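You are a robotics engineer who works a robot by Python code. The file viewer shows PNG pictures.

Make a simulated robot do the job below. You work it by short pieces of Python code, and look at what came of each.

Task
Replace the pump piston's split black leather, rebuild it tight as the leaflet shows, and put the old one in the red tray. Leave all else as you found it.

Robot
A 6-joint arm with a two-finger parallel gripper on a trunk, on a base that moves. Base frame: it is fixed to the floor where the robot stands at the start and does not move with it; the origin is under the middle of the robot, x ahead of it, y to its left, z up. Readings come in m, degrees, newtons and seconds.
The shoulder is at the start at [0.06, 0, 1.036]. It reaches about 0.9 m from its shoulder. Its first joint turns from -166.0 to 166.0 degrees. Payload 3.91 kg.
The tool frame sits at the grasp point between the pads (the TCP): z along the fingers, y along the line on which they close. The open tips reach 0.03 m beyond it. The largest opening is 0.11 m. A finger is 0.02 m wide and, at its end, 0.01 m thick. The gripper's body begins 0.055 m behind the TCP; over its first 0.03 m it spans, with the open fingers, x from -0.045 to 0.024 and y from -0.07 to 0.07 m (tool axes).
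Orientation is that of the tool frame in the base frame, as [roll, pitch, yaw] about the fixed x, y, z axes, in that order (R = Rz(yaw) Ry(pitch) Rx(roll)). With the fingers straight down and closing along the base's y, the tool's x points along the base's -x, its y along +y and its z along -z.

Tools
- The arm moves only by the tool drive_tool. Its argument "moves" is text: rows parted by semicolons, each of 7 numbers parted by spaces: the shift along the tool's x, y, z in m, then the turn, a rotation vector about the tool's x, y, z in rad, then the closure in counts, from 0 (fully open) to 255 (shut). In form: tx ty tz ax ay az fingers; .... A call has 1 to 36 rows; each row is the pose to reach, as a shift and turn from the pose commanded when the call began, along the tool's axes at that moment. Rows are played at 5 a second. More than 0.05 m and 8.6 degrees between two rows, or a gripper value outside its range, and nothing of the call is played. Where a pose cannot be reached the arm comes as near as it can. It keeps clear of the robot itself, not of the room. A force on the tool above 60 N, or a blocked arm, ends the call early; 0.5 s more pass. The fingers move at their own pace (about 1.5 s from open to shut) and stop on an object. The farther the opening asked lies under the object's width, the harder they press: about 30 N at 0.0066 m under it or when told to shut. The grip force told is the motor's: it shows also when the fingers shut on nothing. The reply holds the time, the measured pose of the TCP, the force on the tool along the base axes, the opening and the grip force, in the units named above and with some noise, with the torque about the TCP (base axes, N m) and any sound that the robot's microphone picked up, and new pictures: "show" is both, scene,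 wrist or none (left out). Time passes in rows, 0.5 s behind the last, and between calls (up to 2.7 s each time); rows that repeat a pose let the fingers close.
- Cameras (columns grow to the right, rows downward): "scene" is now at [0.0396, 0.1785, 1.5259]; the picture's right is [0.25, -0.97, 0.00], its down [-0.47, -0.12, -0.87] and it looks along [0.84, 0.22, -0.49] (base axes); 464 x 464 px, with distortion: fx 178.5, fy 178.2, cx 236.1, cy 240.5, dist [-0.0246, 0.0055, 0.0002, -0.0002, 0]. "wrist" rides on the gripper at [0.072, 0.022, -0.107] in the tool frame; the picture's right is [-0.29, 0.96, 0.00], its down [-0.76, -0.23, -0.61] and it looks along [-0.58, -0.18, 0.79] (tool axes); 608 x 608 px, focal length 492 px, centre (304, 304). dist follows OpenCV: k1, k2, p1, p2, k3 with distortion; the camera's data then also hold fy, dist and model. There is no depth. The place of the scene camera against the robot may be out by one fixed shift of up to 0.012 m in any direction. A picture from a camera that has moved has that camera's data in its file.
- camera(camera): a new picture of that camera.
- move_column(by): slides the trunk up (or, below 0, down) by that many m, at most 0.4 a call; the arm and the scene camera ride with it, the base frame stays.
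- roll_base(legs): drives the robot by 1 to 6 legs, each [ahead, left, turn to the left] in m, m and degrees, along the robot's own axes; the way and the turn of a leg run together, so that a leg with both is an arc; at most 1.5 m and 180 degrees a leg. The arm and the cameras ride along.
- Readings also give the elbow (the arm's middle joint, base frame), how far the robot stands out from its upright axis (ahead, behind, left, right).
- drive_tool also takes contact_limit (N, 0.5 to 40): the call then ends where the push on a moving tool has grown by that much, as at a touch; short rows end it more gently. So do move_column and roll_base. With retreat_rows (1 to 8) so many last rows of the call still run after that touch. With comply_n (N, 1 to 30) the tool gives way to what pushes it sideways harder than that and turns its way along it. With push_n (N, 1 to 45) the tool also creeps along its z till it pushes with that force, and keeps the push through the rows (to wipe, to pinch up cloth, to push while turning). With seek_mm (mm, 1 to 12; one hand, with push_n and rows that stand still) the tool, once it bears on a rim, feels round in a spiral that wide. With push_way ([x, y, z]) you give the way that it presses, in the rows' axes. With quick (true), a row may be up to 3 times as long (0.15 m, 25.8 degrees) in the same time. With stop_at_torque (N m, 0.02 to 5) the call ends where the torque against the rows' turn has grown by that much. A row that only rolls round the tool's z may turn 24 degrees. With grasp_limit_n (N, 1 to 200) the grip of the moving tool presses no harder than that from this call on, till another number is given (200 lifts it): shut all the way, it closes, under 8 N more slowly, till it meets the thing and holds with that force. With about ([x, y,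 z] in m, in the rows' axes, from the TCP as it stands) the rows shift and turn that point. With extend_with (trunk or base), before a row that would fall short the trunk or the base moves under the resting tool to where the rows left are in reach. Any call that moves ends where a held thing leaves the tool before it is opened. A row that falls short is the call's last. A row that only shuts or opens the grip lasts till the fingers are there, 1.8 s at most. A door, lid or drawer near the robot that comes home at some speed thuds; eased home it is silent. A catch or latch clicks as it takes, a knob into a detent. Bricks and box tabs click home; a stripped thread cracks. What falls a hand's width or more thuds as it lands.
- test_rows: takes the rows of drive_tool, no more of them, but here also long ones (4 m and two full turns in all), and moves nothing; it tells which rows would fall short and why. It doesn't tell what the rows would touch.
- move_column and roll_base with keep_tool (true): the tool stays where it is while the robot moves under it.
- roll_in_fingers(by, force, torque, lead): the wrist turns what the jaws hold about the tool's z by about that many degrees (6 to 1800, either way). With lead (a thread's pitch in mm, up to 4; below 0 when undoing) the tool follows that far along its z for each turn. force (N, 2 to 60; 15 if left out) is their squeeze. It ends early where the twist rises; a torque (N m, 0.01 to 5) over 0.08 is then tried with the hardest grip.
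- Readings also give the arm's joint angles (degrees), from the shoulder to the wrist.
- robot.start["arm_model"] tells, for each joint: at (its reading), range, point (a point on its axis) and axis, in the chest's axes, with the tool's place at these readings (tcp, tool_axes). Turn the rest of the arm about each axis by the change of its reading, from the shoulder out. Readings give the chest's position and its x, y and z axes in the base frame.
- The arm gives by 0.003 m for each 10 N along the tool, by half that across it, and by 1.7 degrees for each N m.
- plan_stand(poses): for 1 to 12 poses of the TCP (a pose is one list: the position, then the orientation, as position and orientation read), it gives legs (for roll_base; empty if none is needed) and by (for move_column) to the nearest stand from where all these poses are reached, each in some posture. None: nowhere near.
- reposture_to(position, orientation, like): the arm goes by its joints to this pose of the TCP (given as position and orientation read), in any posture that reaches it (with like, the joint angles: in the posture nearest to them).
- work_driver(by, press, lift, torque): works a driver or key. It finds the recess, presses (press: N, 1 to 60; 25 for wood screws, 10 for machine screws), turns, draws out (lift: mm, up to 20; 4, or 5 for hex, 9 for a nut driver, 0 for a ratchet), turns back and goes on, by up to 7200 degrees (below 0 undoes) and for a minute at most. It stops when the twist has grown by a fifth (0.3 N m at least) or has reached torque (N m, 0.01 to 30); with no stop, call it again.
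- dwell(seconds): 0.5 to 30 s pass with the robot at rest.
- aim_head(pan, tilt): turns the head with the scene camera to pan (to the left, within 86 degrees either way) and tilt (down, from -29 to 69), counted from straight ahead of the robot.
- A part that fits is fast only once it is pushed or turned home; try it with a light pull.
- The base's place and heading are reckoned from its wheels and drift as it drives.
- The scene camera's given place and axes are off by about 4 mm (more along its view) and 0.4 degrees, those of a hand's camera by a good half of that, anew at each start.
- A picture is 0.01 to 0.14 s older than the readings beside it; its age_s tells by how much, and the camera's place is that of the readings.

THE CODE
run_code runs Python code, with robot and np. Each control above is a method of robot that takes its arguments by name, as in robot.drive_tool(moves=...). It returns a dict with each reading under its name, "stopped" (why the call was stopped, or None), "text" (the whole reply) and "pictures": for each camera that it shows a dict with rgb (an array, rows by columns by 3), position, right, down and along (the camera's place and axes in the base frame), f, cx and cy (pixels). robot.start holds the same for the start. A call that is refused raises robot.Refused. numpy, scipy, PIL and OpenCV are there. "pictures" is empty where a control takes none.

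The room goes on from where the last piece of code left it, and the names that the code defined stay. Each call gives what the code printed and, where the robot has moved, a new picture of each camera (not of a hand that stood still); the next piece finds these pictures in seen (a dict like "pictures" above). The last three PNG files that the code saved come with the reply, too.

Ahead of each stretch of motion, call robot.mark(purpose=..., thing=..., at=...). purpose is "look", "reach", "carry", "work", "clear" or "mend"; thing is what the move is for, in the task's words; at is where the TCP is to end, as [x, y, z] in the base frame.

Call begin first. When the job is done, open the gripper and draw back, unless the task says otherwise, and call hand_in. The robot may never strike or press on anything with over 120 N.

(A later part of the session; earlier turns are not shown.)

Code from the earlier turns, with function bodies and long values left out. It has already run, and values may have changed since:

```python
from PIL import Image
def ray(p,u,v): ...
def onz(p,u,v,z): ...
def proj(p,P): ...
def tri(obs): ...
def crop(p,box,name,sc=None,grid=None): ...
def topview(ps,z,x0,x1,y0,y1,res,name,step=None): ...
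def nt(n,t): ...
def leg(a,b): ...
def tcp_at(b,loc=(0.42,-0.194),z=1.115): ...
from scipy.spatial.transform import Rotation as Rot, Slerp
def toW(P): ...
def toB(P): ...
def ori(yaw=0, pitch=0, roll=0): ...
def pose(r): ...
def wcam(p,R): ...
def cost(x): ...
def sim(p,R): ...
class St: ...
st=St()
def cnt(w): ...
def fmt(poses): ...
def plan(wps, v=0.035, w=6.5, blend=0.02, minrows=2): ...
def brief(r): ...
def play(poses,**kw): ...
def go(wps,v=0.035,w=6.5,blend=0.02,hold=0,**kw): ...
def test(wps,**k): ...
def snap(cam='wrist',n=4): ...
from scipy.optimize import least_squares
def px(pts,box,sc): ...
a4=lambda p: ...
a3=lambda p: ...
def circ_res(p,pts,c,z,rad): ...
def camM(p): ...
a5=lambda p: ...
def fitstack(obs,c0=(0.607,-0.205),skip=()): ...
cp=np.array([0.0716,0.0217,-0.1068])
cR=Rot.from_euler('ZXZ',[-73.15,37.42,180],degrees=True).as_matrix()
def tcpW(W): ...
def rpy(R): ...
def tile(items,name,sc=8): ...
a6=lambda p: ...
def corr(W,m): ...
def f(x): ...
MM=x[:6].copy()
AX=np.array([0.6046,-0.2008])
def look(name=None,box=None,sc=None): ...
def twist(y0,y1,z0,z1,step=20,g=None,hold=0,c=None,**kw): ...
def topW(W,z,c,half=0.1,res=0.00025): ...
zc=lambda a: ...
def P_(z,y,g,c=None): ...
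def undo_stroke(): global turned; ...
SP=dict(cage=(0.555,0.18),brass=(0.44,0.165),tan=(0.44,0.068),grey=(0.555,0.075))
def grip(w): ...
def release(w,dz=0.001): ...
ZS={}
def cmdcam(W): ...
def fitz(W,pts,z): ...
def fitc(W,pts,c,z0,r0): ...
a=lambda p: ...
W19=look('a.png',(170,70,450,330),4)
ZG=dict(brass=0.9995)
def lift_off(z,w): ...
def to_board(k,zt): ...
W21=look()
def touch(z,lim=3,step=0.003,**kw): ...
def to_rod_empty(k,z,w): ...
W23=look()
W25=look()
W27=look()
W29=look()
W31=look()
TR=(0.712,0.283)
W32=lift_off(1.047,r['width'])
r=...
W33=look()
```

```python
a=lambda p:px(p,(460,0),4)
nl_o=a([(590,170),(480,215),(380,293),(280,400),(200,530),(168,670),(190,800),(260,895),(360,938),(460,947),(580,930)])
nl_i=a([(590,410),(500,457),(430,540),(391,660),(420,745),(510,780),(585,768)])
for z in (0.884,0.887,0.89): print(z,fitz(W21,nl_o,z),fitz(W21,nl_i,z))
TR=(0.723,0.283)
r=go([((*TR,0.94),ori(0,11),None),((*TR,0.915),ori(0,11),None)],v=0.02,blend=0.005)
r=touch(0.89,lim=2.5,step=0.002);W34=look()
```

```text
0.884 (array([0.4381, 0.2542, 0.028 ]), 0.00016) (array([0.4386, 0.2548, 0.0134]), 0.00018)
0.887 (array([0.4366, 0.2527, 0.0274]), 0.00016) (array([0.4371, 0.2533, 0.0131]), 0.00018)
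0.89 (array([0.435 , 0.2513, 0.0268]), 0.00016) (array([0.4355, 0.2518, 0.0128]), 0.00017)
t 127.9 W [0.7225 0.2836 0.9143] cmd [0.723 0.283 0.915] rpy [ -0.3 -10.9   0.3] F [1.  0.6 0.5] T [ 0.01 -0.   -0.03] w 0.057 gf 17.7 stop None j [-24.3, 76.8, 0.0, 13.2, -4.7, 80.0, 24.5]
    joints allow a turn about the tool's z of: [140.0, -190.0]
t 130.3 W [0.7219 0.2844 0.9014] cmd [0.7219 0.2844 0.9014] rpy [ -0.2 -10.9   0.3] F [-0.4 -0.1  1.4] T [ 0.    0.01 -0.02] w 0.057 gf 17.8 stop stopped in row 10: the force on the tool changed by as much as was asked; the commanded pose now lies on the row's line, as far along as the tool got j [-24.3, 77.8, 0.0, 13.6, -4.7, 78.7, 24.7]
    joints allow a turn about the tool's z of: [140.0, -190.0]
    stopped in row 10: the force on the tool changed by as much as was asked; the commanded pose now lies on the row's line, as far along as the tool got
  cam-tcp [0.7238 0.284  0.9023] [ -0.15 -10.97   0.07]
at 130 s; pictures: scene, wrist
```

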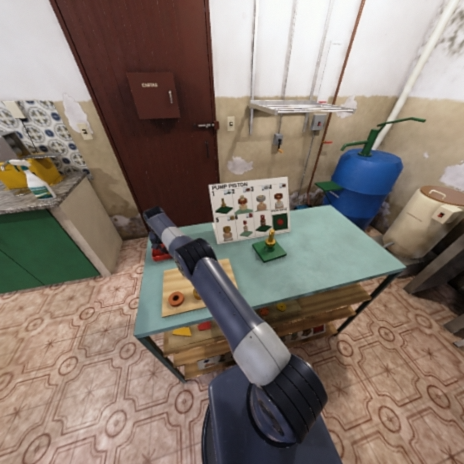

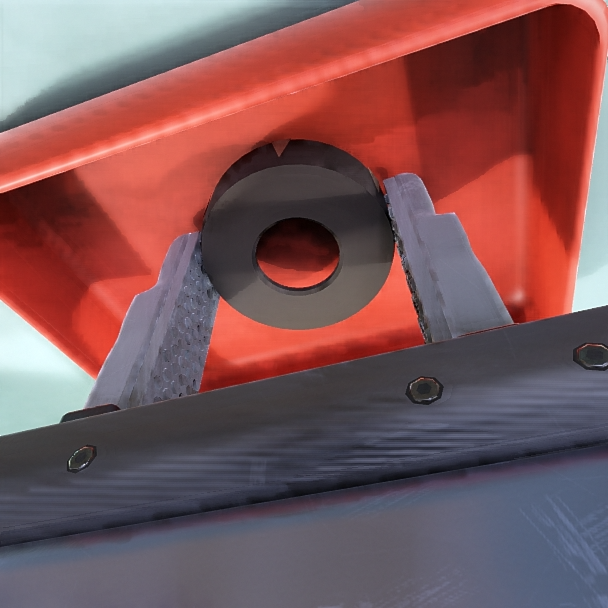

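```python
r=grip(0.068)
NL=np.array([0.439,0.2555])
robot.mark(purpose="reach",thing="the new leather",at=list(toB((*NL,0.902))))
r=go([((0.712,0.283,0.975),ori(0,10),cnt(0.068)),((0.5,0.262,0.985),ori(0),cnt(0.078)),((*NL,0.97),ori(0),None),((*NL,0.93),ori(0),None)],v=0.04,blend=0.02)
W35=look('a.png',(180,80,420,310),4)
```

```text
t 130.9 W [0.7224 0.2832 0.9002] cmd [0.723  0.283  0.9025] rpy [ -0.3 -10.8   0.3] F [ 0.2 -0.8  0.5] T [-0.03  0.03  0.01] w 0.0681 gf 0.0 stop None j [-24.2, 77.6, 0.0, 14.0, -4.7, 78.6, 24.6]
    mean force: [-0.2, -0.24, 0.46]
    joints allow a turn about the tool's z of: [140.0, -190.0]
t 133.7 W [0.4383 0.2561 0.9285] cmd [0.439  0.2555 0.93  ] rpy [-0.  -0.1  0.1] F [0.2 0.2 0.4] T [0.   0.   0.02] w 0.0775 gf 0.0 stop None j [-33.6, 36.6, 0.0, 87.3, 0.0, 56.0, 33.6]
    joints allow a turn about the tool's z of: [140.0, -200.0]
  cam-tcp [0.4384 0.2562 0.9283] [-0.01 -0.15  0.08]
at 134 s; pictures: scene, wrist, a.png
```

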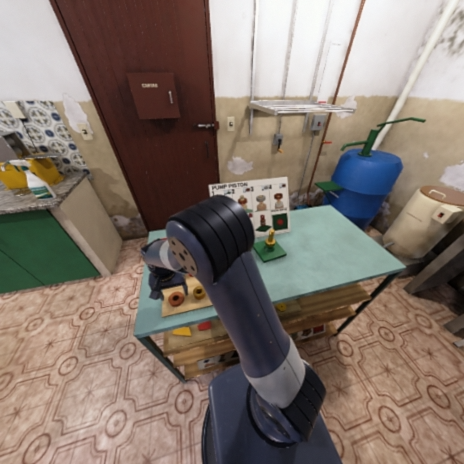

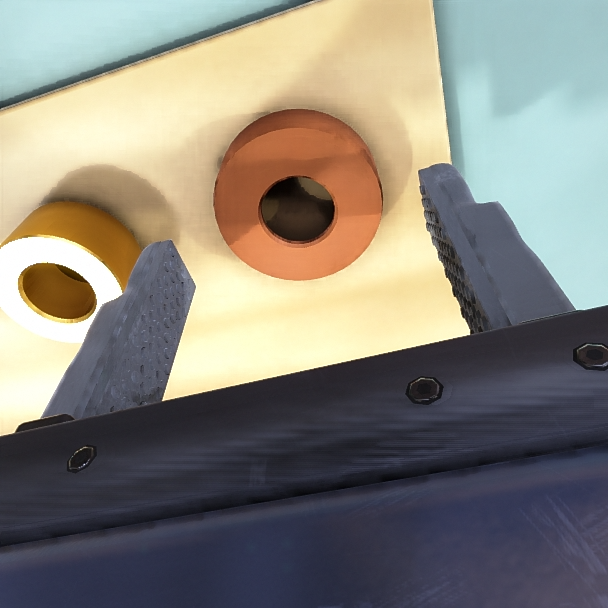

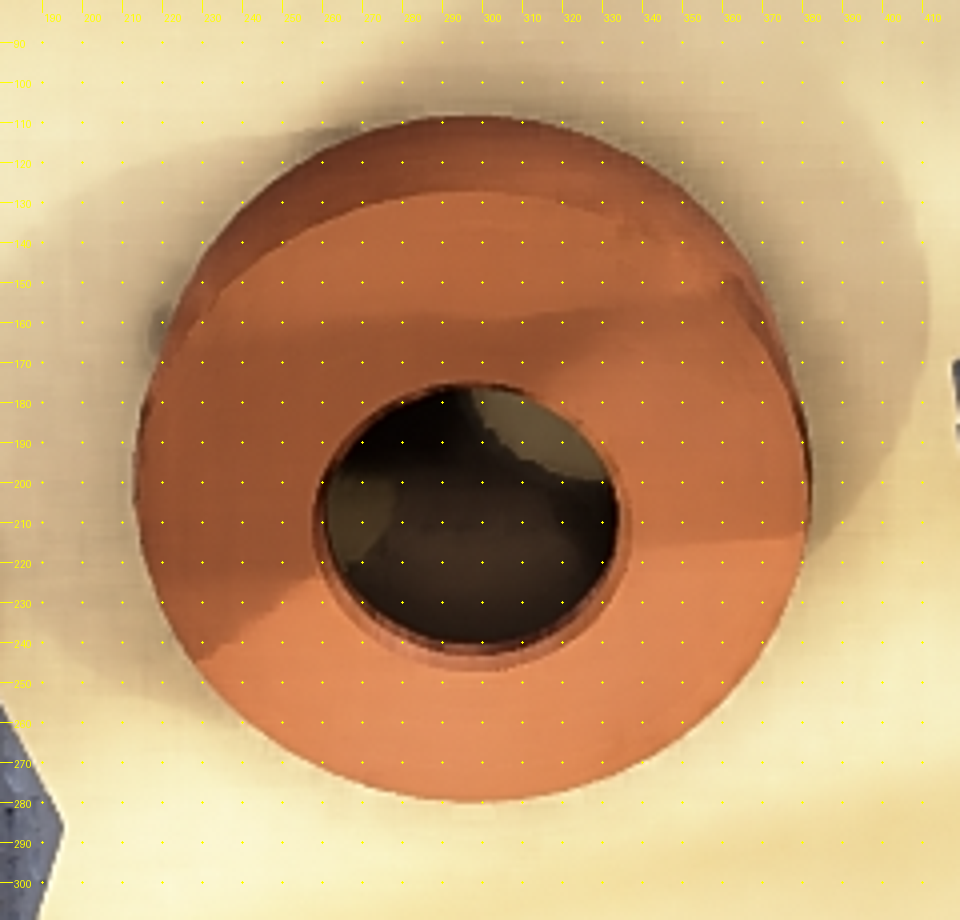

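```python
Mc=Rot.from_rotvec(MM[3:]).as_matrix()@cR
CTOOL=dict(position=cp+MM[:3],right=Mc[:,0],down=Mc[:,1],along=Mc[:,2],f=492.1,cx=303.5,cy=303.5)
def fit_tool(pts,rad,z0=0.02):
    def f(x): return [np.linalg.norm(onz(CTOOL,u,v,x[2])[:2]-x[:2])-rad for u,v in pts]
    q=least_squares(f,[0,0,z0],method='lm');return q.x,round(float(np.std(q.fun)),5)
new=px([(136,500),(160,380),(230,272),(340,207),(470,190),(590,207),(770,350),(808,500),(785,610),(700,725),(590,785),(475,804),(350,785),(240,718),(165,615)],(180,80),4)
old=px([(87,500),(125,365),(220,255),(340,196),(470,176),(600,193),(859,500),(835,610),(740,750),(620,820),(480,840),(330,812),(200,735)],(180,120),4)
print(fit_tool(new,0.0286),fit_tool(old,0.0286))
```

```text
(array([-0.0011, -0.0008,  0.0458]), 0.00017) (array([-0.0025, -0.0009,  0.019 ]), 0.00022)
at 134 s; pictures: none, as the robot has not moved
```

```python
st.p[2]-=0.001
NL=np.array([0.4377,0.2556])
r=go([((*NL,0.903),ori(0),cnt(0.072))],v=0.015)
r=grip(0.053);W36=look('a.png',(180,120,420,350),4)
```

```text
t 135.3 W [0.4382 0.2567 0.9038] cmd [0.4377 0.2556 0.903 ] rpy [-0.1  0.2  0.1] F [0.3 0.  0.6] T [-0.01 -0.02 -0.01] w 0.0717 gf 0.0 stop None j [-33.8, 39.1, 0.0, 88.3, -0.1, 52.7, 33.8]
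    joints allow a turn about the tool's z of: [140.0, -200.0]
t 136.2 W [0.4378 0.257  0.9035] cmd [0.4377 0.2556 0.903 ] rpy [-0.2  0.2  0.1] F [0.3 0.9 0.3] T [-0.04 -0.02 -0.01] w 0.0573 gf 18.0 stop None j [-33.9, 39.2, 0.0, 88.3, -0.2, 52.8, 33.9]
    mean force: [0.24, -0.08, -0.36]
    joints allow a turn about the tool's z of: [140.0, -200.0]
  cam-tcp [0.4368 0.2557 0.903 ] [-0.32  0.01  0.13]
at 136 s; pictures: scene, wrist, a.png
```

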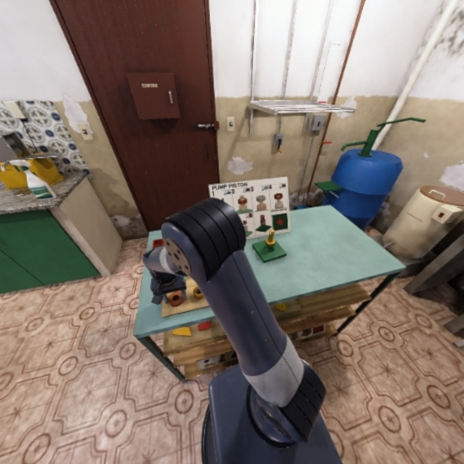

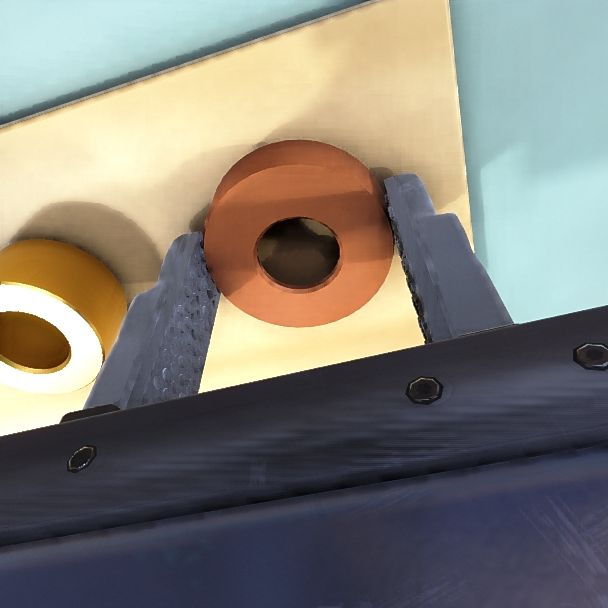

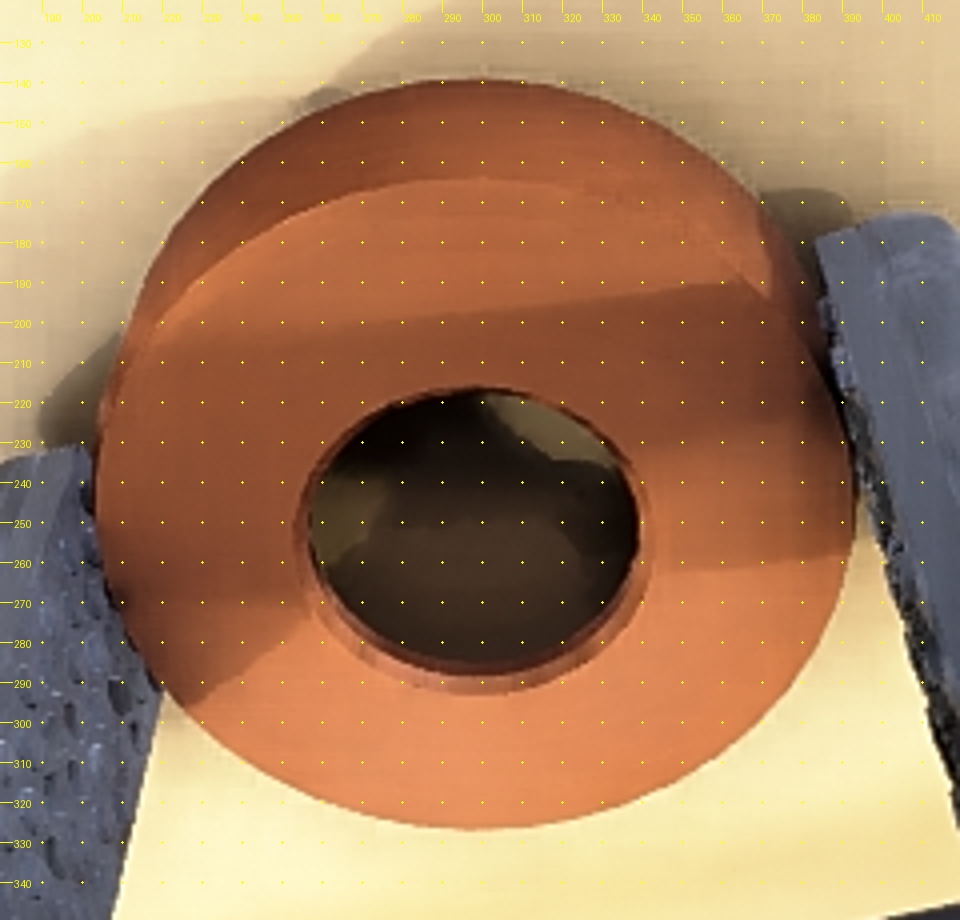

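```python
new2=px([(95,500),(125,380),(220,260),(340,198),(475,177),(600,195),(855,500),(832,605),(740,738),(620,808),(480,830),(330,800),(200,718)],(180,120),4)
print(fit_tool(new2,0.0278),fit_tool(old,0.0278))
robot.mark(purpose="carry",thing="the new leather, onto the piston's rod",at=list(toB((*AX,0.95))))
def to_rod(s_,z):
    s_=np.array(s_)
    return go([((*s_,0.99),None,None),((*(AX+(s_-AX)*0.25),z+0.015),ori(0),None),((*AX,z+0.012),ori(0),None),((*AX,z),ori(0),None)],v=0.04,blend=0.02)
r=to_rod(NL,1.040);W37=look('a.png',(180,40,420,350),4)
```

```text
(array([-0.0015, -0.0003,  0.0181]), 0.00019) (array([-0.0005, -0.0002,  0.0155]), 0.00021)
t 140.4 W [ 0.6035 -0.2015  1.0408] cmd [ 0.6046 -0.2008  1.04  ] rpy [-0.1  0.2  0.1] F [-0.8 -0.5  0.4] T [ 0.02 -0.01 -0.01] w 0.0573 gf 17.6 stop None j [20.3, 47.7, 0.0, 47.0, -0.2, 85.3, -20.4]
    joints allow a turn about the tool's z of: [190.0, -150.0]
  cam-tcp [ 0.606  -0.2017  1.0406] [-0.23  0.11 -0.02]
at 140 s; pictures: scene, wrist, a.png
```

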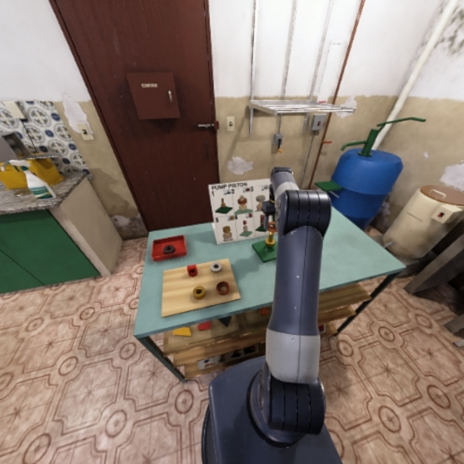

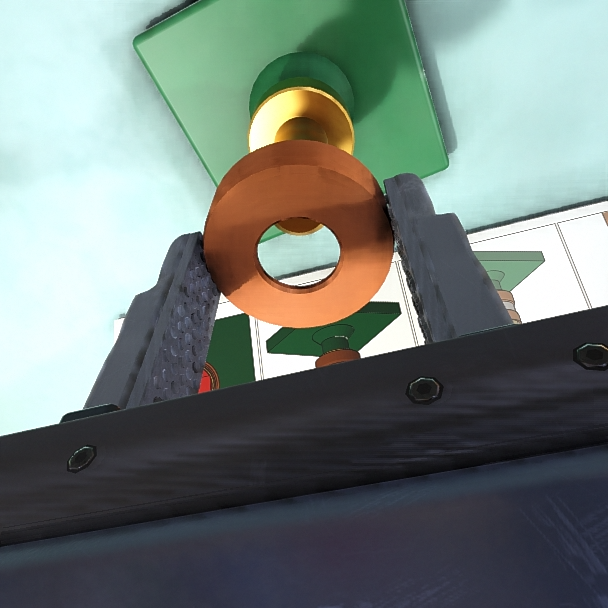

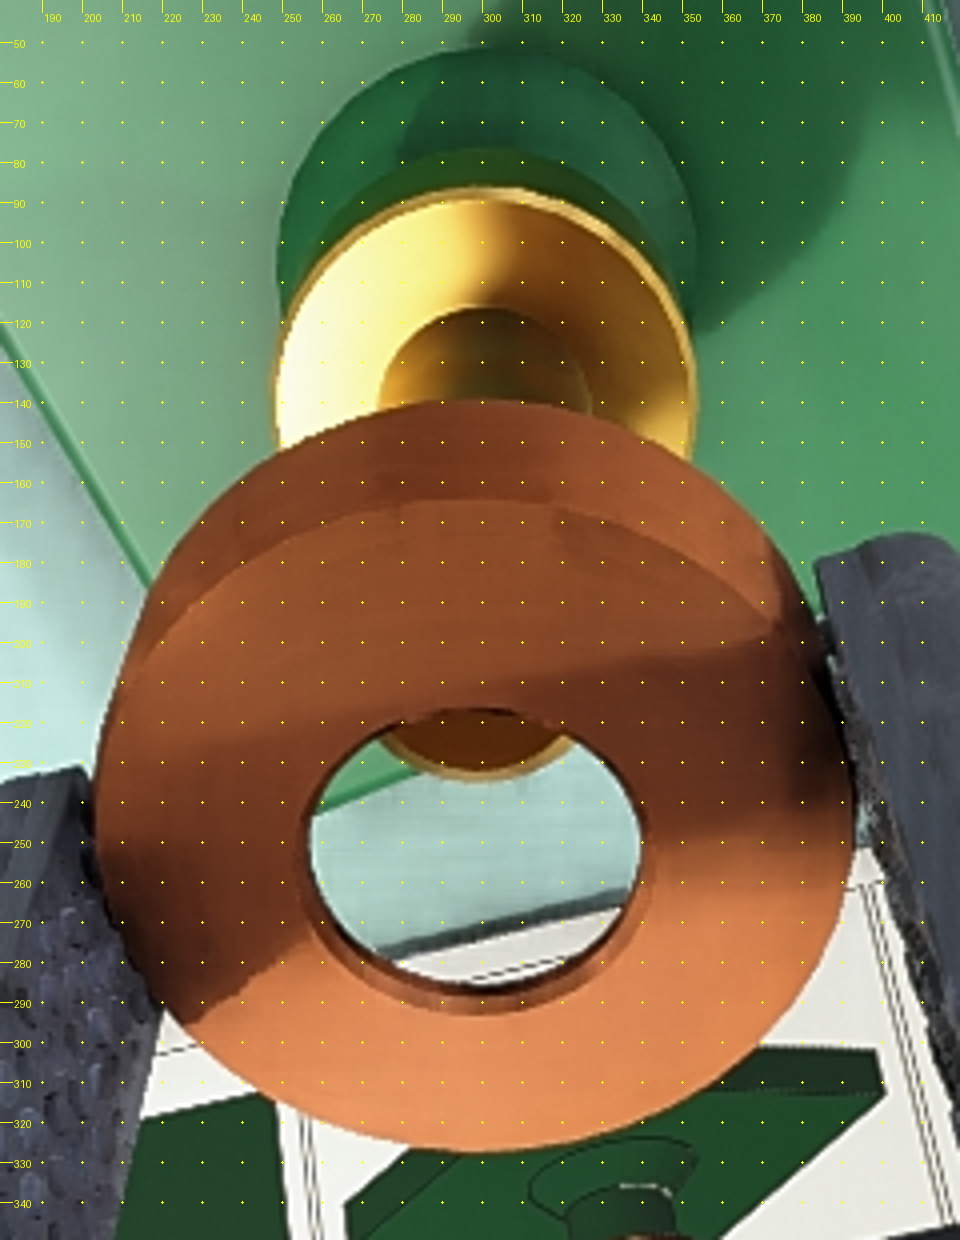

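```python
def fit_tool_z(pts,z,rad=None):
    P=np.array([onz(CTOOL,u,v,z)[:2] for u,v in pts])
    q=least_squares(lambda x:np.linalg.norm(P-x[:2],axis=1)-(rad or x[2]),[0,0]+([] if rad else [0.02]),method='lm');return q.x
a=lambda p:px(p,(180,40),4)
print('rod top',fit_tool_z(a([(395,738),(430,760),(477,770),(525,760),(562,738)]),0.047,0.0095))
print('collar',fit_tool_z(a([(270,400),(290,290),(360,215),(482,184),(600,218),(675,300),(698,400)]),1.0405-0.929))
```

```text
rod top [-0.0005 -0.0001]
collar [0.     0.0002 0.0239]
at 140 s; pictures: none, as the robot has not moved
```

```python
def slide_on(c,zseat,lim=5):
    p=toW(st.p);R=st.R.copy();zs=list(np.arange(p[2]-0.005,zseat+0.006,-0.005))+list(np.arange(zseat+0.004,zseat-0.0061,-0.002))
    r=play([(toB((*c,z)),R,st.g) for z in zs],contact_limit=lim)
    if r['stopped']:
        z_=tcpW(snap(n=1))[0][2];st.p=toB((*c,(r['position'][2]+z_)/2+0.0003));st.R=R
    return r
r=slide_on(AX+[-0.0006,0.0002],0.951);W38=look()
```

```text
t 145.3 W [ 0.6036 -0.1992  0.9502] cmd [ 0.6036 -0.1992  0.9502] rpy [-0.1  0.3  0.1] F [ 1.8 -1.   0.3] T [ 0.03 -0.03 -0.03] w 0.0573 gf 16.9 stop stopped in row 22: the force on the tool changed by as much as was asked; the commanded pose now lies on the row's line, as far along as the tool got j [20.3, 51.8, 0.0, 55.3, -0.3, 72.9, -20.3]
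    joints allow a turn about the tool's z of: [190.0, -150.0]
    stopped in row 22: the force on the tool changed by as much as was asked; the commanded pose now lies on the row's line, as far along as the tool got
  cam-tcp [ 0.6021 -0.2     0.9502] [-0.14  0.15  0.05]
at 145 s; pictures: scene, wrist
```

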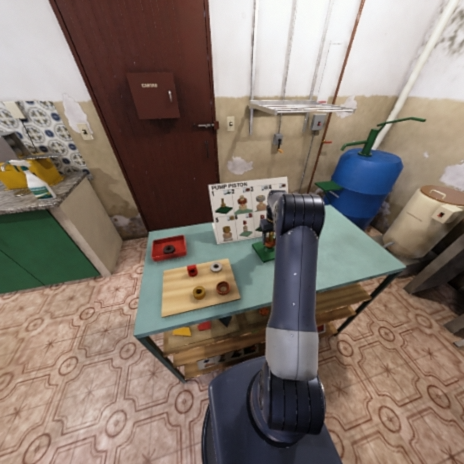

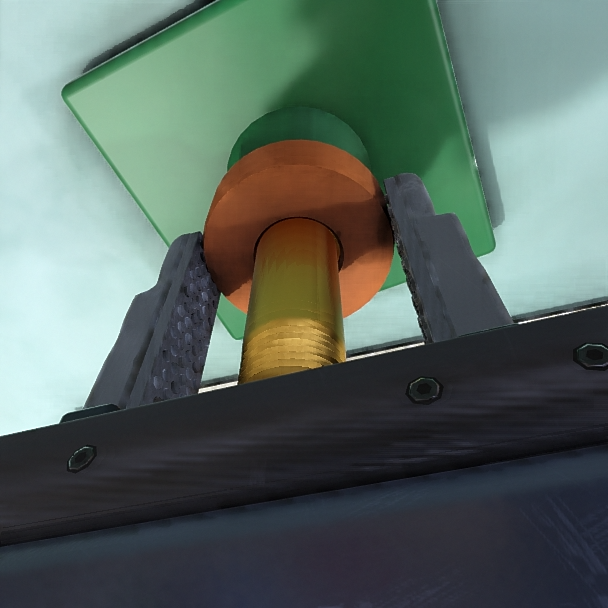

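```python
def fetch(k,w):
    s_=np.array(SP[k]);c=toW(st.p)[:2]
    return go([((*c,1.05),None,None),((*(AX+(s_-AX)*0.3),1.05),ori(0),cnt(w)),((*s_,0.975),ori(0),None),((*s_,ZS[k]),ori(0),None)],v=0.04,blend=0.015)
r=release(0.072,dz=0.0005)
robot.mark(purpose="reach",thing="the grey spacer",at=list(toB((*SP['grey'],ZS['grey']))))
ZS['grey']+=0.001
r=fetch('grey',0.070);assert not r['stopped']
r=grip(0.044);W39=look()
def cmp(A,B,box=(180,120,420,350)):
    tile([(A,box),(B,box)],'a.png',3)
cmp(W29,W39)
```

```text
t 145.9 W [ 0.6035 -0.1992  0.95  ] cmd [ 0.604  -0.2006  0.95  ] rpy [-0.1  0.3  0.1] F [-0.3  0.8 -0.2] T [-0.02 -0.02  0.02] w 0.072 gf 0.0 stop None j [20.2, 52.1, 0.0, 54.9, -0.3, 73.0, -20.2]
    joints allow a turn about the tool's z of: [190.0, -150.0]
t 149.8 W [0.5546 0.0762 0.9029] cmd [0.555  0.075  0.9019] rpy [-0.1  0.   0.1] F [-0.1 -0.4  0.7] T [ 0.   -0.02  0.02] w 0.0691 gf 0.1 stop None j [-8.4, 44.6, 0.0, 78.2, 0.0, 57.1, 8.3]
    joints allow a turn about the tool's z of: [160.0, -180.0]
t 151.1 W [0.5548 0.0753 0.9019] cmd [0.555  0.075  0.9019] rpy [-0.2  0.1  0.1] F [-0.5 -0.6  0.1] T [-0.03  0.02 -0.01] w 0.052 gf 29.0 stop None j [-8.3, 44.8, 0.0, 78.1, 0.0, 57.2, 8.3]
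    mean force: [0.05, 0.23, -0.03]
    joints allow a turn about the tool's z of: [160.0, -180.0]
  cam-tcp [0.5558 0.0754 0.9022] [-0.15  0.01  0.12]
at 151 s; pictures: scene, wrist, a.png
```

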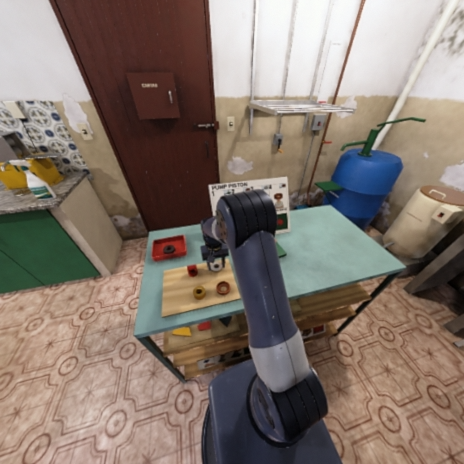

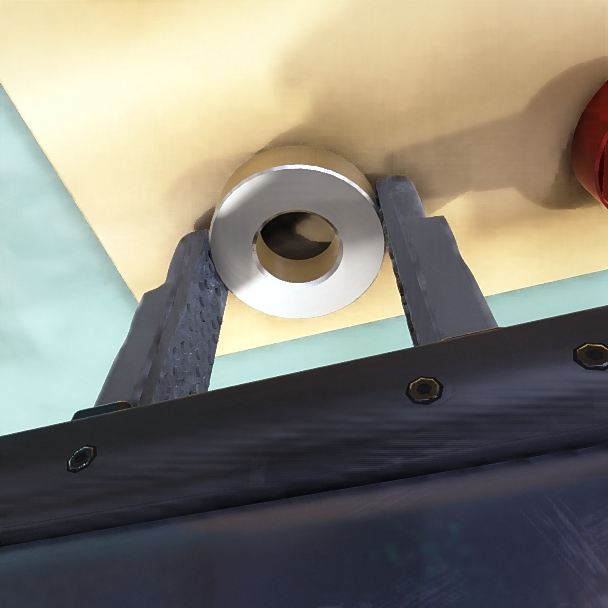

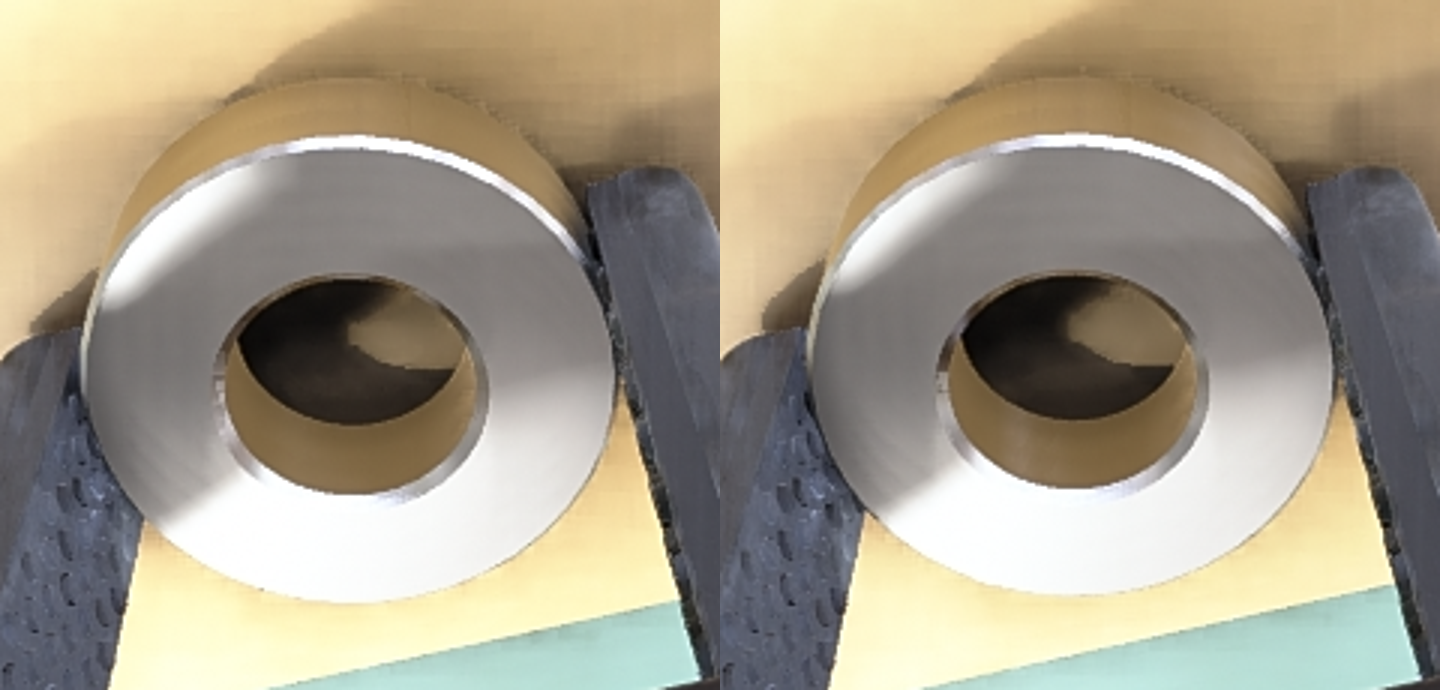

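```python
robot.mark(purpose="carry",thing="the grey spacer, onto the piston's rod",at=list(toB((*AX,0.9678))))
r=to_rod(SP['grey'],1.040);W40=look();assert not r['stopped'] and abs(r['width']-0.052)<0.001
r=slide_on(AX+[-0.0004,0.0001],0.9678);W41=look()
Image.fromarray(np.hstack([W40['rgb'],W27['rgb']])).save('a.png')
```

```text
t 154.5 W [ 0.6041 -0.2014  1.0403] cmd [ 0.6046 -0.2008  1.04  ] rpy [-0.2  0.1  0.1] F [-0.3 -0.1 -1.1] T [-0.02  0.01  0.  ] w 0.052 gf 29.9 stop None j [20.4, 47.7, 0.0, 46.9, -0.1, 85.5, -20.5]
    joints allow a turn about the tool's z of: [190.0, -150.0]
  cam-tcp [ 0.6059 -0.2007  1.0403] [-0.05  0.06  0.05]
t 158.8 W [ 0.6046 -0.1989  0.9685] cmd [ 0.6046 -0.1989  0.9685] rpy [-0.2  0.1  0.1] F [-0.3 -1.3 -0.8] T [-0.01 -0.03 -0.02] w 0.052 gf 29.9 stop stopped in row 19: the force on the tool changed by as much as was asked; the commanded pose now lies on the row's line, as far along as the tool got j [20.3, 50.9, 0.0, 53.8, -0.1, 75.3, -20.4]
    joints allow a turn about the tool's z of: [190.0, -150.0]
    stopped in row 19: the force on the tool changed by as much as was asked; the commanded pose now lies on the row's line, as far along as the tool got
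  cam-tcp [ 0.605  -0.2001  0.9673] [-0.07  0.05  0.07]
at 159 s; pictures: scene, wrist, a.png
```

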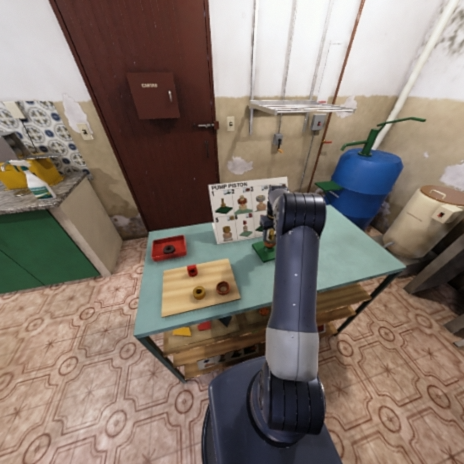

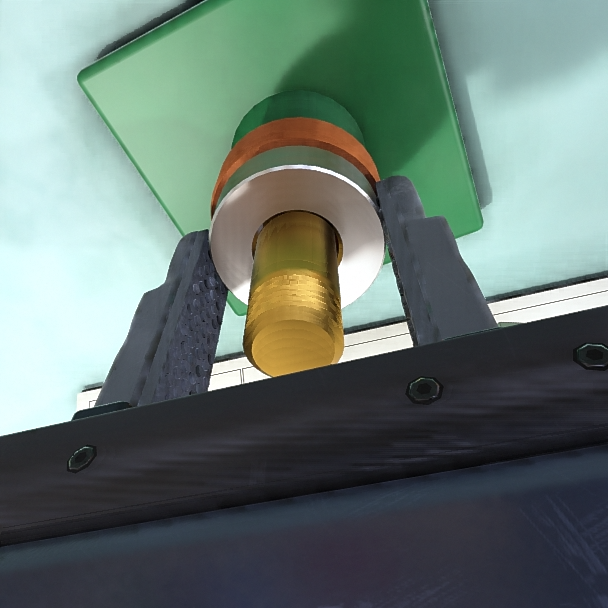

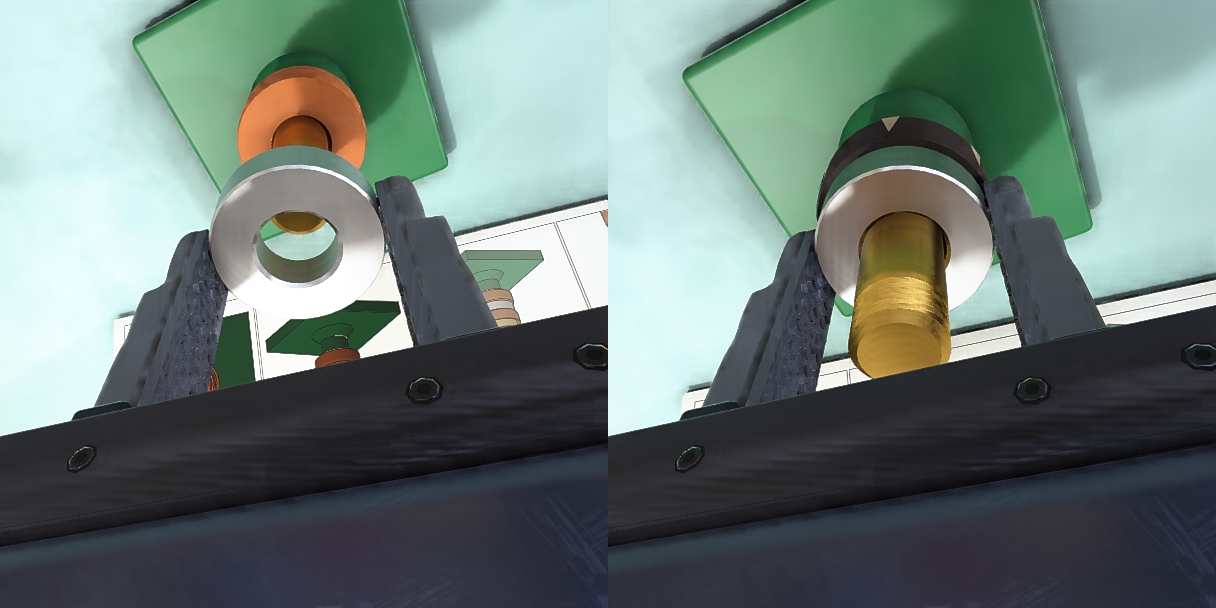

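```python
r=release(0.068,dz=0.0005)
robot.mark(purpose="reach",thing="the upper tan leather",at=list(toB((*SP['tan'],ZS['tan']))))
ZS['tan']+=0.0005
r=fetch('tan',0.074);assert not r['stopped']
r=grip(0.0535);W42=look()
cmp(W25,W42)
```

```text
t 159.4 W [ 0.6054 -0.1993  0.9668] cmd [ 0.6042 -0.2007  0.9677] rpy [-0.2  0.1  0.1] F [-0.1 -0.2 -0.2] T [ 0.    0.   -0.03] w 0.0676 gf 0.0 stop None j [20.3, 51.0, 0.0, 53.8, -0.1, 75.3, -20.4]
    joints allow a turn about the tool's z of: [190.0, -150.0]
t 163.4 W [0.4401 0.0684 0.9021] cmd [0.44   0.068  0.9021] rpy [-0.1 -0.1 -0. ] F [ 0.1 -0.3  0.2] T [ 0.01 -0.    0.02] w 0.0754 gf 0.1 stop None j [-9.8, 31.4, 0.0, 102.3, 0.0, 46.2, 9.7]
    joints allow a turn about the tool's z of: [160.0, -180.0]
t 164.5 W [0.4403 0.0683 0.9017] cmd [0.44   0.068  0.9021] rpy [-0.2  0.  -0. ] F [ 0.3 -0.8  0.4] T [0.02 0.   0.01] w 0.0571 gf 14.8 stop None j [-9.8, 31.5, 0.0, 102.3, -0.1, 46.2, 9.8]
    mean force: [-0.15, 0.02, -0.09]
    joints allow a turn about the tool's z of: [160.0, -180.0]
  cam-tcp [0.4399 0.0681 0.9014] [-0.09 -0.01 -0.06]
at 165 s; pictures: scene, wrist, a.png
```

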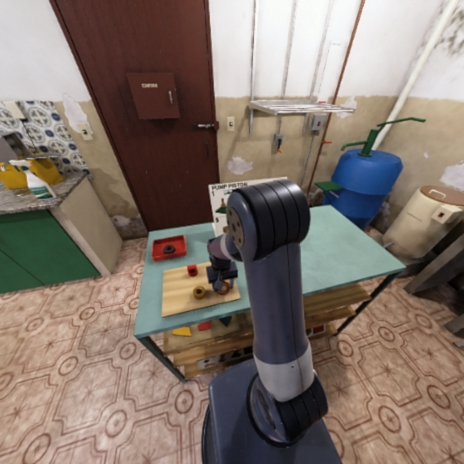

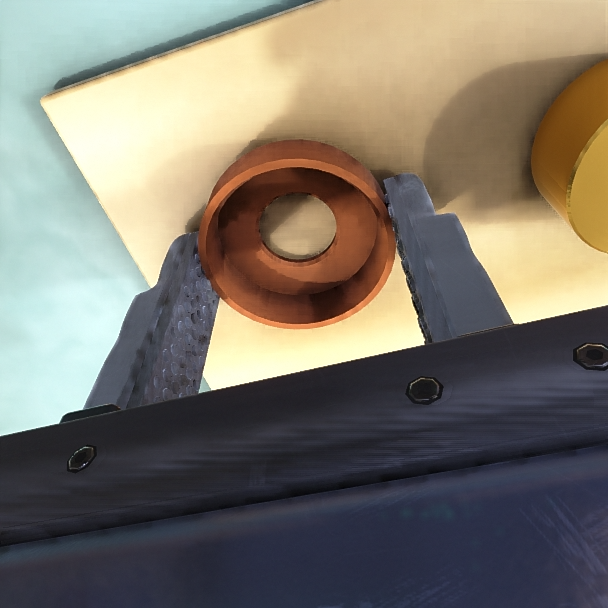

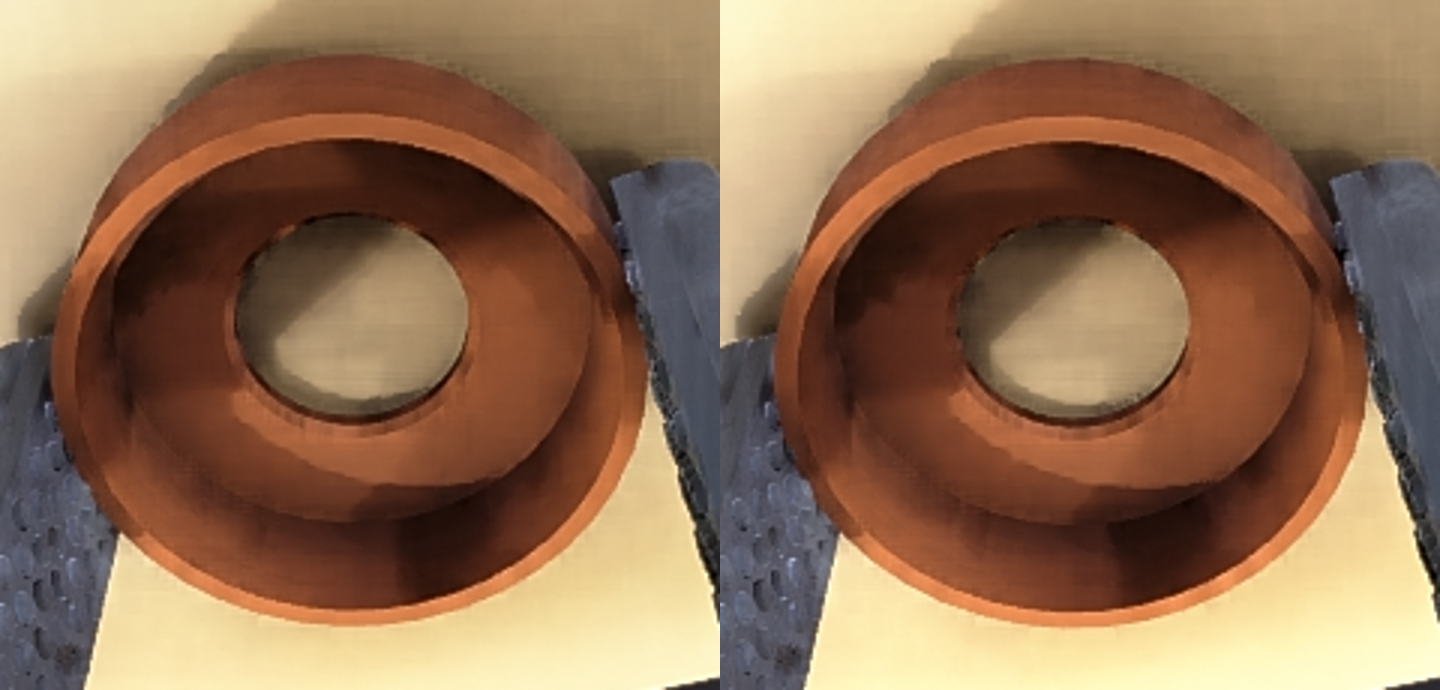

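```python
robot.mark(purpose="carry",thing="the upper tan leather, onto the piston's rod",at=list(toB((*AX,0.984))))
r=to_rod(SP['tan'],1.038);W43=look();assert not r['stopped'] and abs(r['width']-0.0571)<0.001
r=slide_on(AX+[-0.0004,0.0001],0.984);W44=look()
Image.fromarray(np.hstack([W43['rgb'],W23['rgb']])).save('a.png')
```

```text
t 168.2 W [ 0.6033 -0.2008  1.0376] cmd [ 0.6046 -0.2008  1.038 ] rpy [-0.2  0.  -0. ] F [-0.4  0.1 -0.4] T [-0.05  0.05  0.  ] w 0.0571 gf 14.1 stop None j [20.4, 47.7, 0.0, 47.4, -0.1, 84.9, -20.4]
    joints allow a turn about the tool's z of: [190.0, -150.0]
  cam-tcp [ 0.6048 -0.1996  1.0376] [-0.09 -0.07 -0.02]
t 171.7 W [ 0.6033 -0.1996  0.984 ] cmd [ 0.6033 -0.1996  0.984 ] rpy [-0.2  0.  -0. ] F [ 0.4 -0.8 -0.1] T [-0.   -0.01  0.04] w 0.0573 gf 14.5 stop stopped in row 15: the force on the tool changed by as much as was asked; the commanded pose now lies on the row's line, as far along as the tool got j [20.3, 50.0, 0.0, 52.6, -0.1, 77.4, -20.3]
    joints allow a turn about the tool's z of: [190.0, -150.0]
    stopped in row 15: the force on the tool changed by as much as was asked; the commanded pose now lies on the row's line, as far along as the tool got
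  cam-tcp [ 0.6055 -0.2008  0.9849] [-0.11  0.09  0.01]
at 172 s; pictures: scene, wrist, a.png
```

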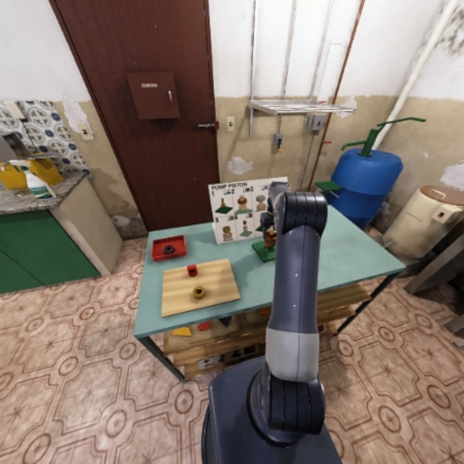

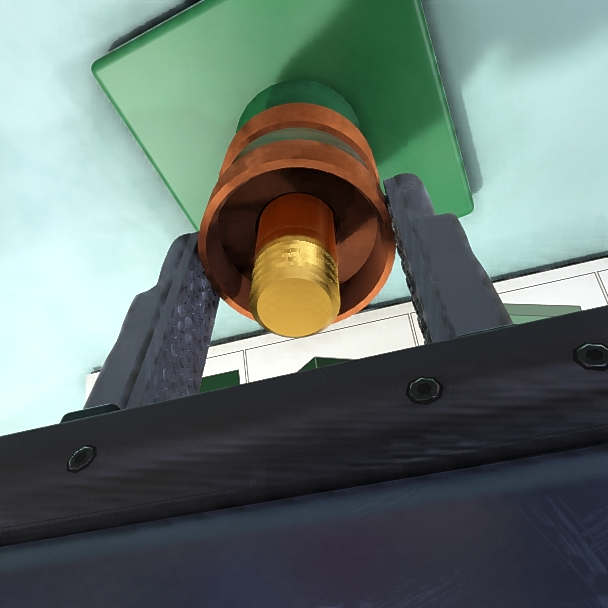

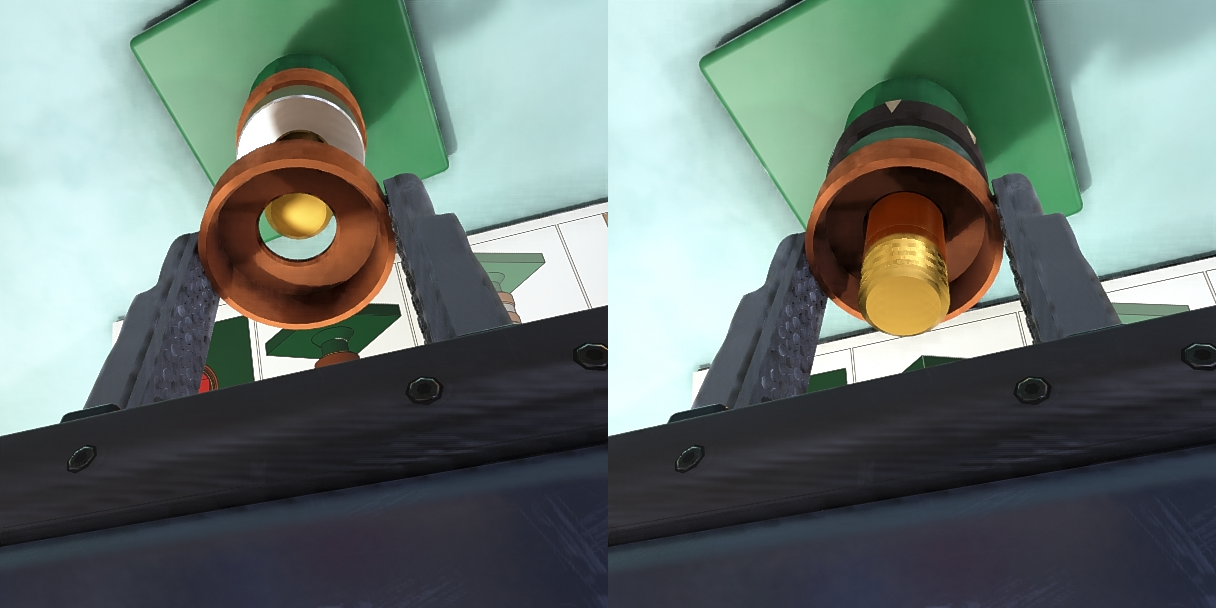

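```python
r=release(0.072,dz=0.0005)
robot.mark(purpose="reach",thing="the brass follower",at=list(toB((*SP['brass'],ZS['brass']))))
ZS['brass']+=0.0013
r=fetch('brass',0.066);assert not r['stopped']
r=grip(0.038);W45=look()
cmp(W21,W45)
```

```text
t 172.7 W [ 0.6034 -0.199   0.9828] cmd [ 0.6042 -0.2007  0.9843] rpy [-0.2  0.1 -0. ] F [-0.3 -0.8  0.2] T [0.01 0.   0.02] w 0.0718 gf 0.1 stop None j [20.3, 50.1, 0.0, 52.6, -0.1, 77.3, -20.3]
    joints allow a turn about the tool's z of: [190.0, -150.0]
t 177.1 W [0.4392 0.1663 0.9127] cmd [0.44  0.165 0.914] rpy [-0.1  0.1 -0. ] F [ 0.1 -0.3  0.1] T [-0.01  0.03 -0.03] w 0.066 gf 0.0 stop None j [-23.3, 33.4, 0.0, 96.5, -0.2, 50.2, 23.4]
    joints allow a turn about the tool's z of: [150.0, -190.0]
t 177.9 W [0.439  0.1657 0.9126] cmd [0.44  0.165 0.914] rpy [-0.2  0.1 -0. ] F [-0.4 -0.7 -0.2] T [ 0.02  0.02 -0.02] w 0.0471 gf 28.2 stop None j [-23.2, 33.4, 0.0, 96.4, -0.2, 50.4, 23.4]
    mean force: [-0.09, 0.19, 0.24]
    joints allow a turn about the tool's z of: [150.0, -190.0]
  cam-tcp [0.4405 0.1651 0.9126] [-0.28  0.04  0.04]
at 178 s; pictures: scene, wrist, a.png
```

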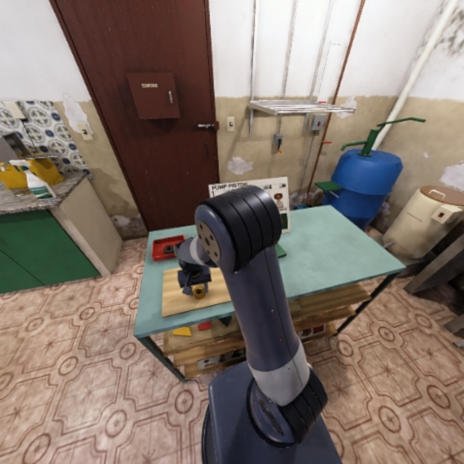

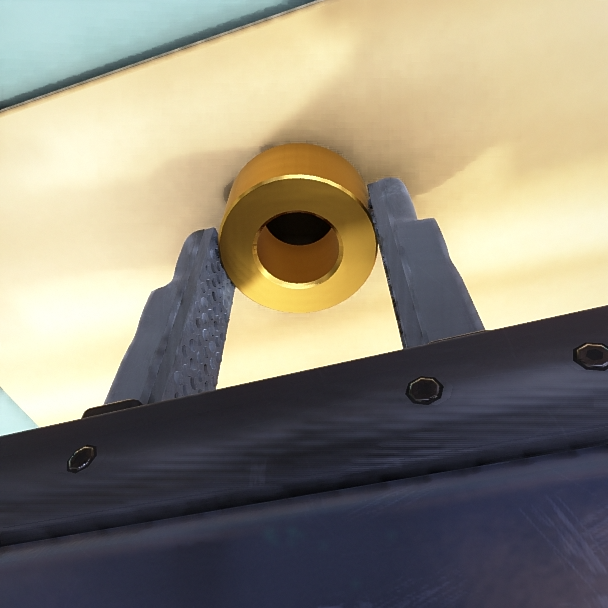

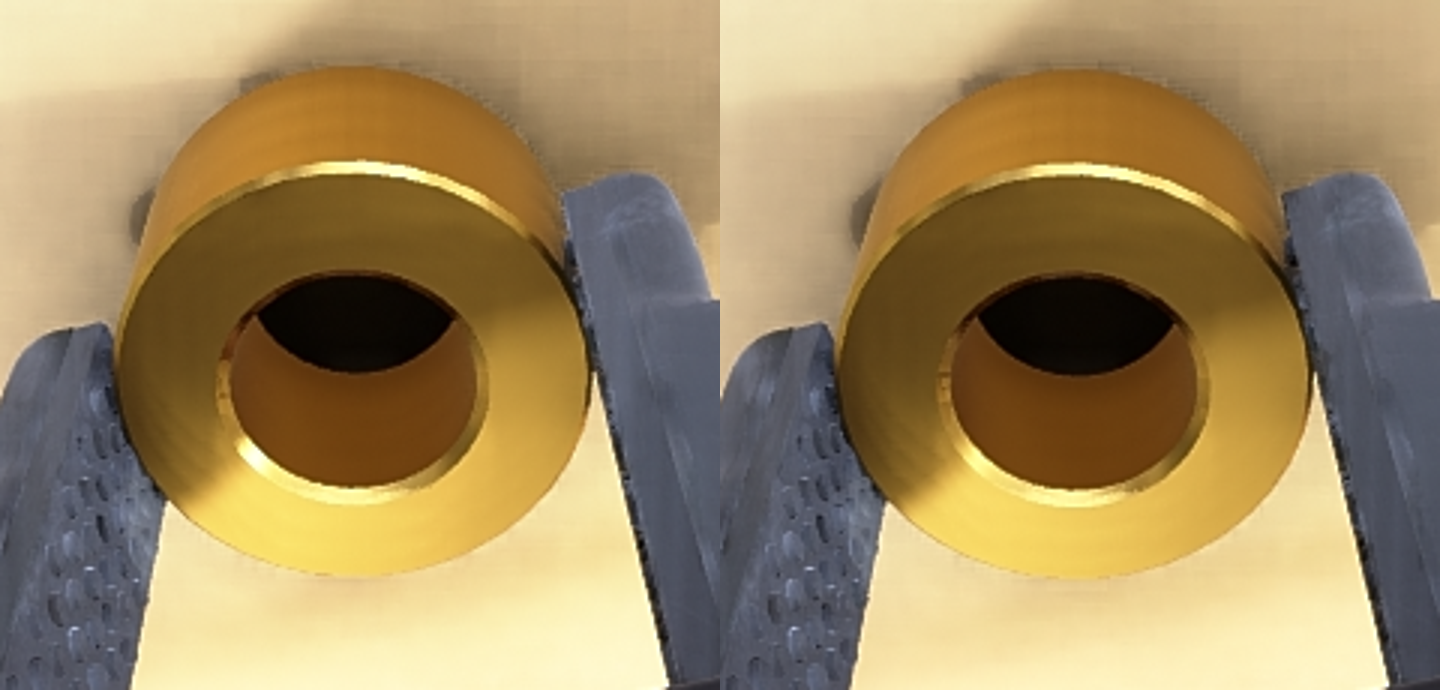

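```python
st.p[2]-=0.0007
robot.mark(purpose="carry",thing="the brass follower, onto the piston's rod",at=list(toB((*AX,0.9995))))
r=to_rod(SP['brass'],1.051);W46=look();assert not r['stopped'] and abs(r['width']-0.0471)<0.001
r=slide_on(AX+[-0.0003,0.0001],0.9995);W47=look()
Image.fromarray(np.hstack([W46['rgb'],W19['rgb']])).save('a.png')
```

```text
t 181.8 W [ 0.6042 -0.201   1.0514] cmd [ 0.6046 -0.2008  1.051 ] rpy [-0.1  0.2 -0. ] F [-0.2 -0.4 -4.5] T [-0.01  0.03  0.03] w 0.0471 gf 28.2 stop None j [20.3, 47.4, 0.0, 45.5, -0.2, 87.1, -20.3]
    joints allow a turn about the tool's z of: [190.0, -150.0]
  cam-tcp [ 0.6057 -0.202   1.0497] [-0.18  0.15 -0.04]
t 185.4 W [ 0.6034 -0.1995  0.9991] cmd [ 0.6034 -0.1995  0.9991] rpy [-0.1  0.2 -0. ] F [ 0.1 -1.2 -3. ] T [-0.03 -0.   -0.01] w 0.0471 gf 28.2 stop stopped in row 15: the force on the tool changed by as much as was asked; the commanded pose now lies on the row's line, as far along as the tool got j [20.3, 49.3, 0.0, 51.3, -0.3, 79.5, -20.2]
    joints allow a turn about the tool's z of: [190.0, -150.0]
    stopped in row 15: the force on the tool changed by as much as was asked; the commanded pose now lies on the row's line, as far along as the tool got
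  cam-tcp [ 0.6049 -0.1991  0.9989] [-0.25  0.23  0.02]
at 185 s; pictures: scene, wrist, a.png
```

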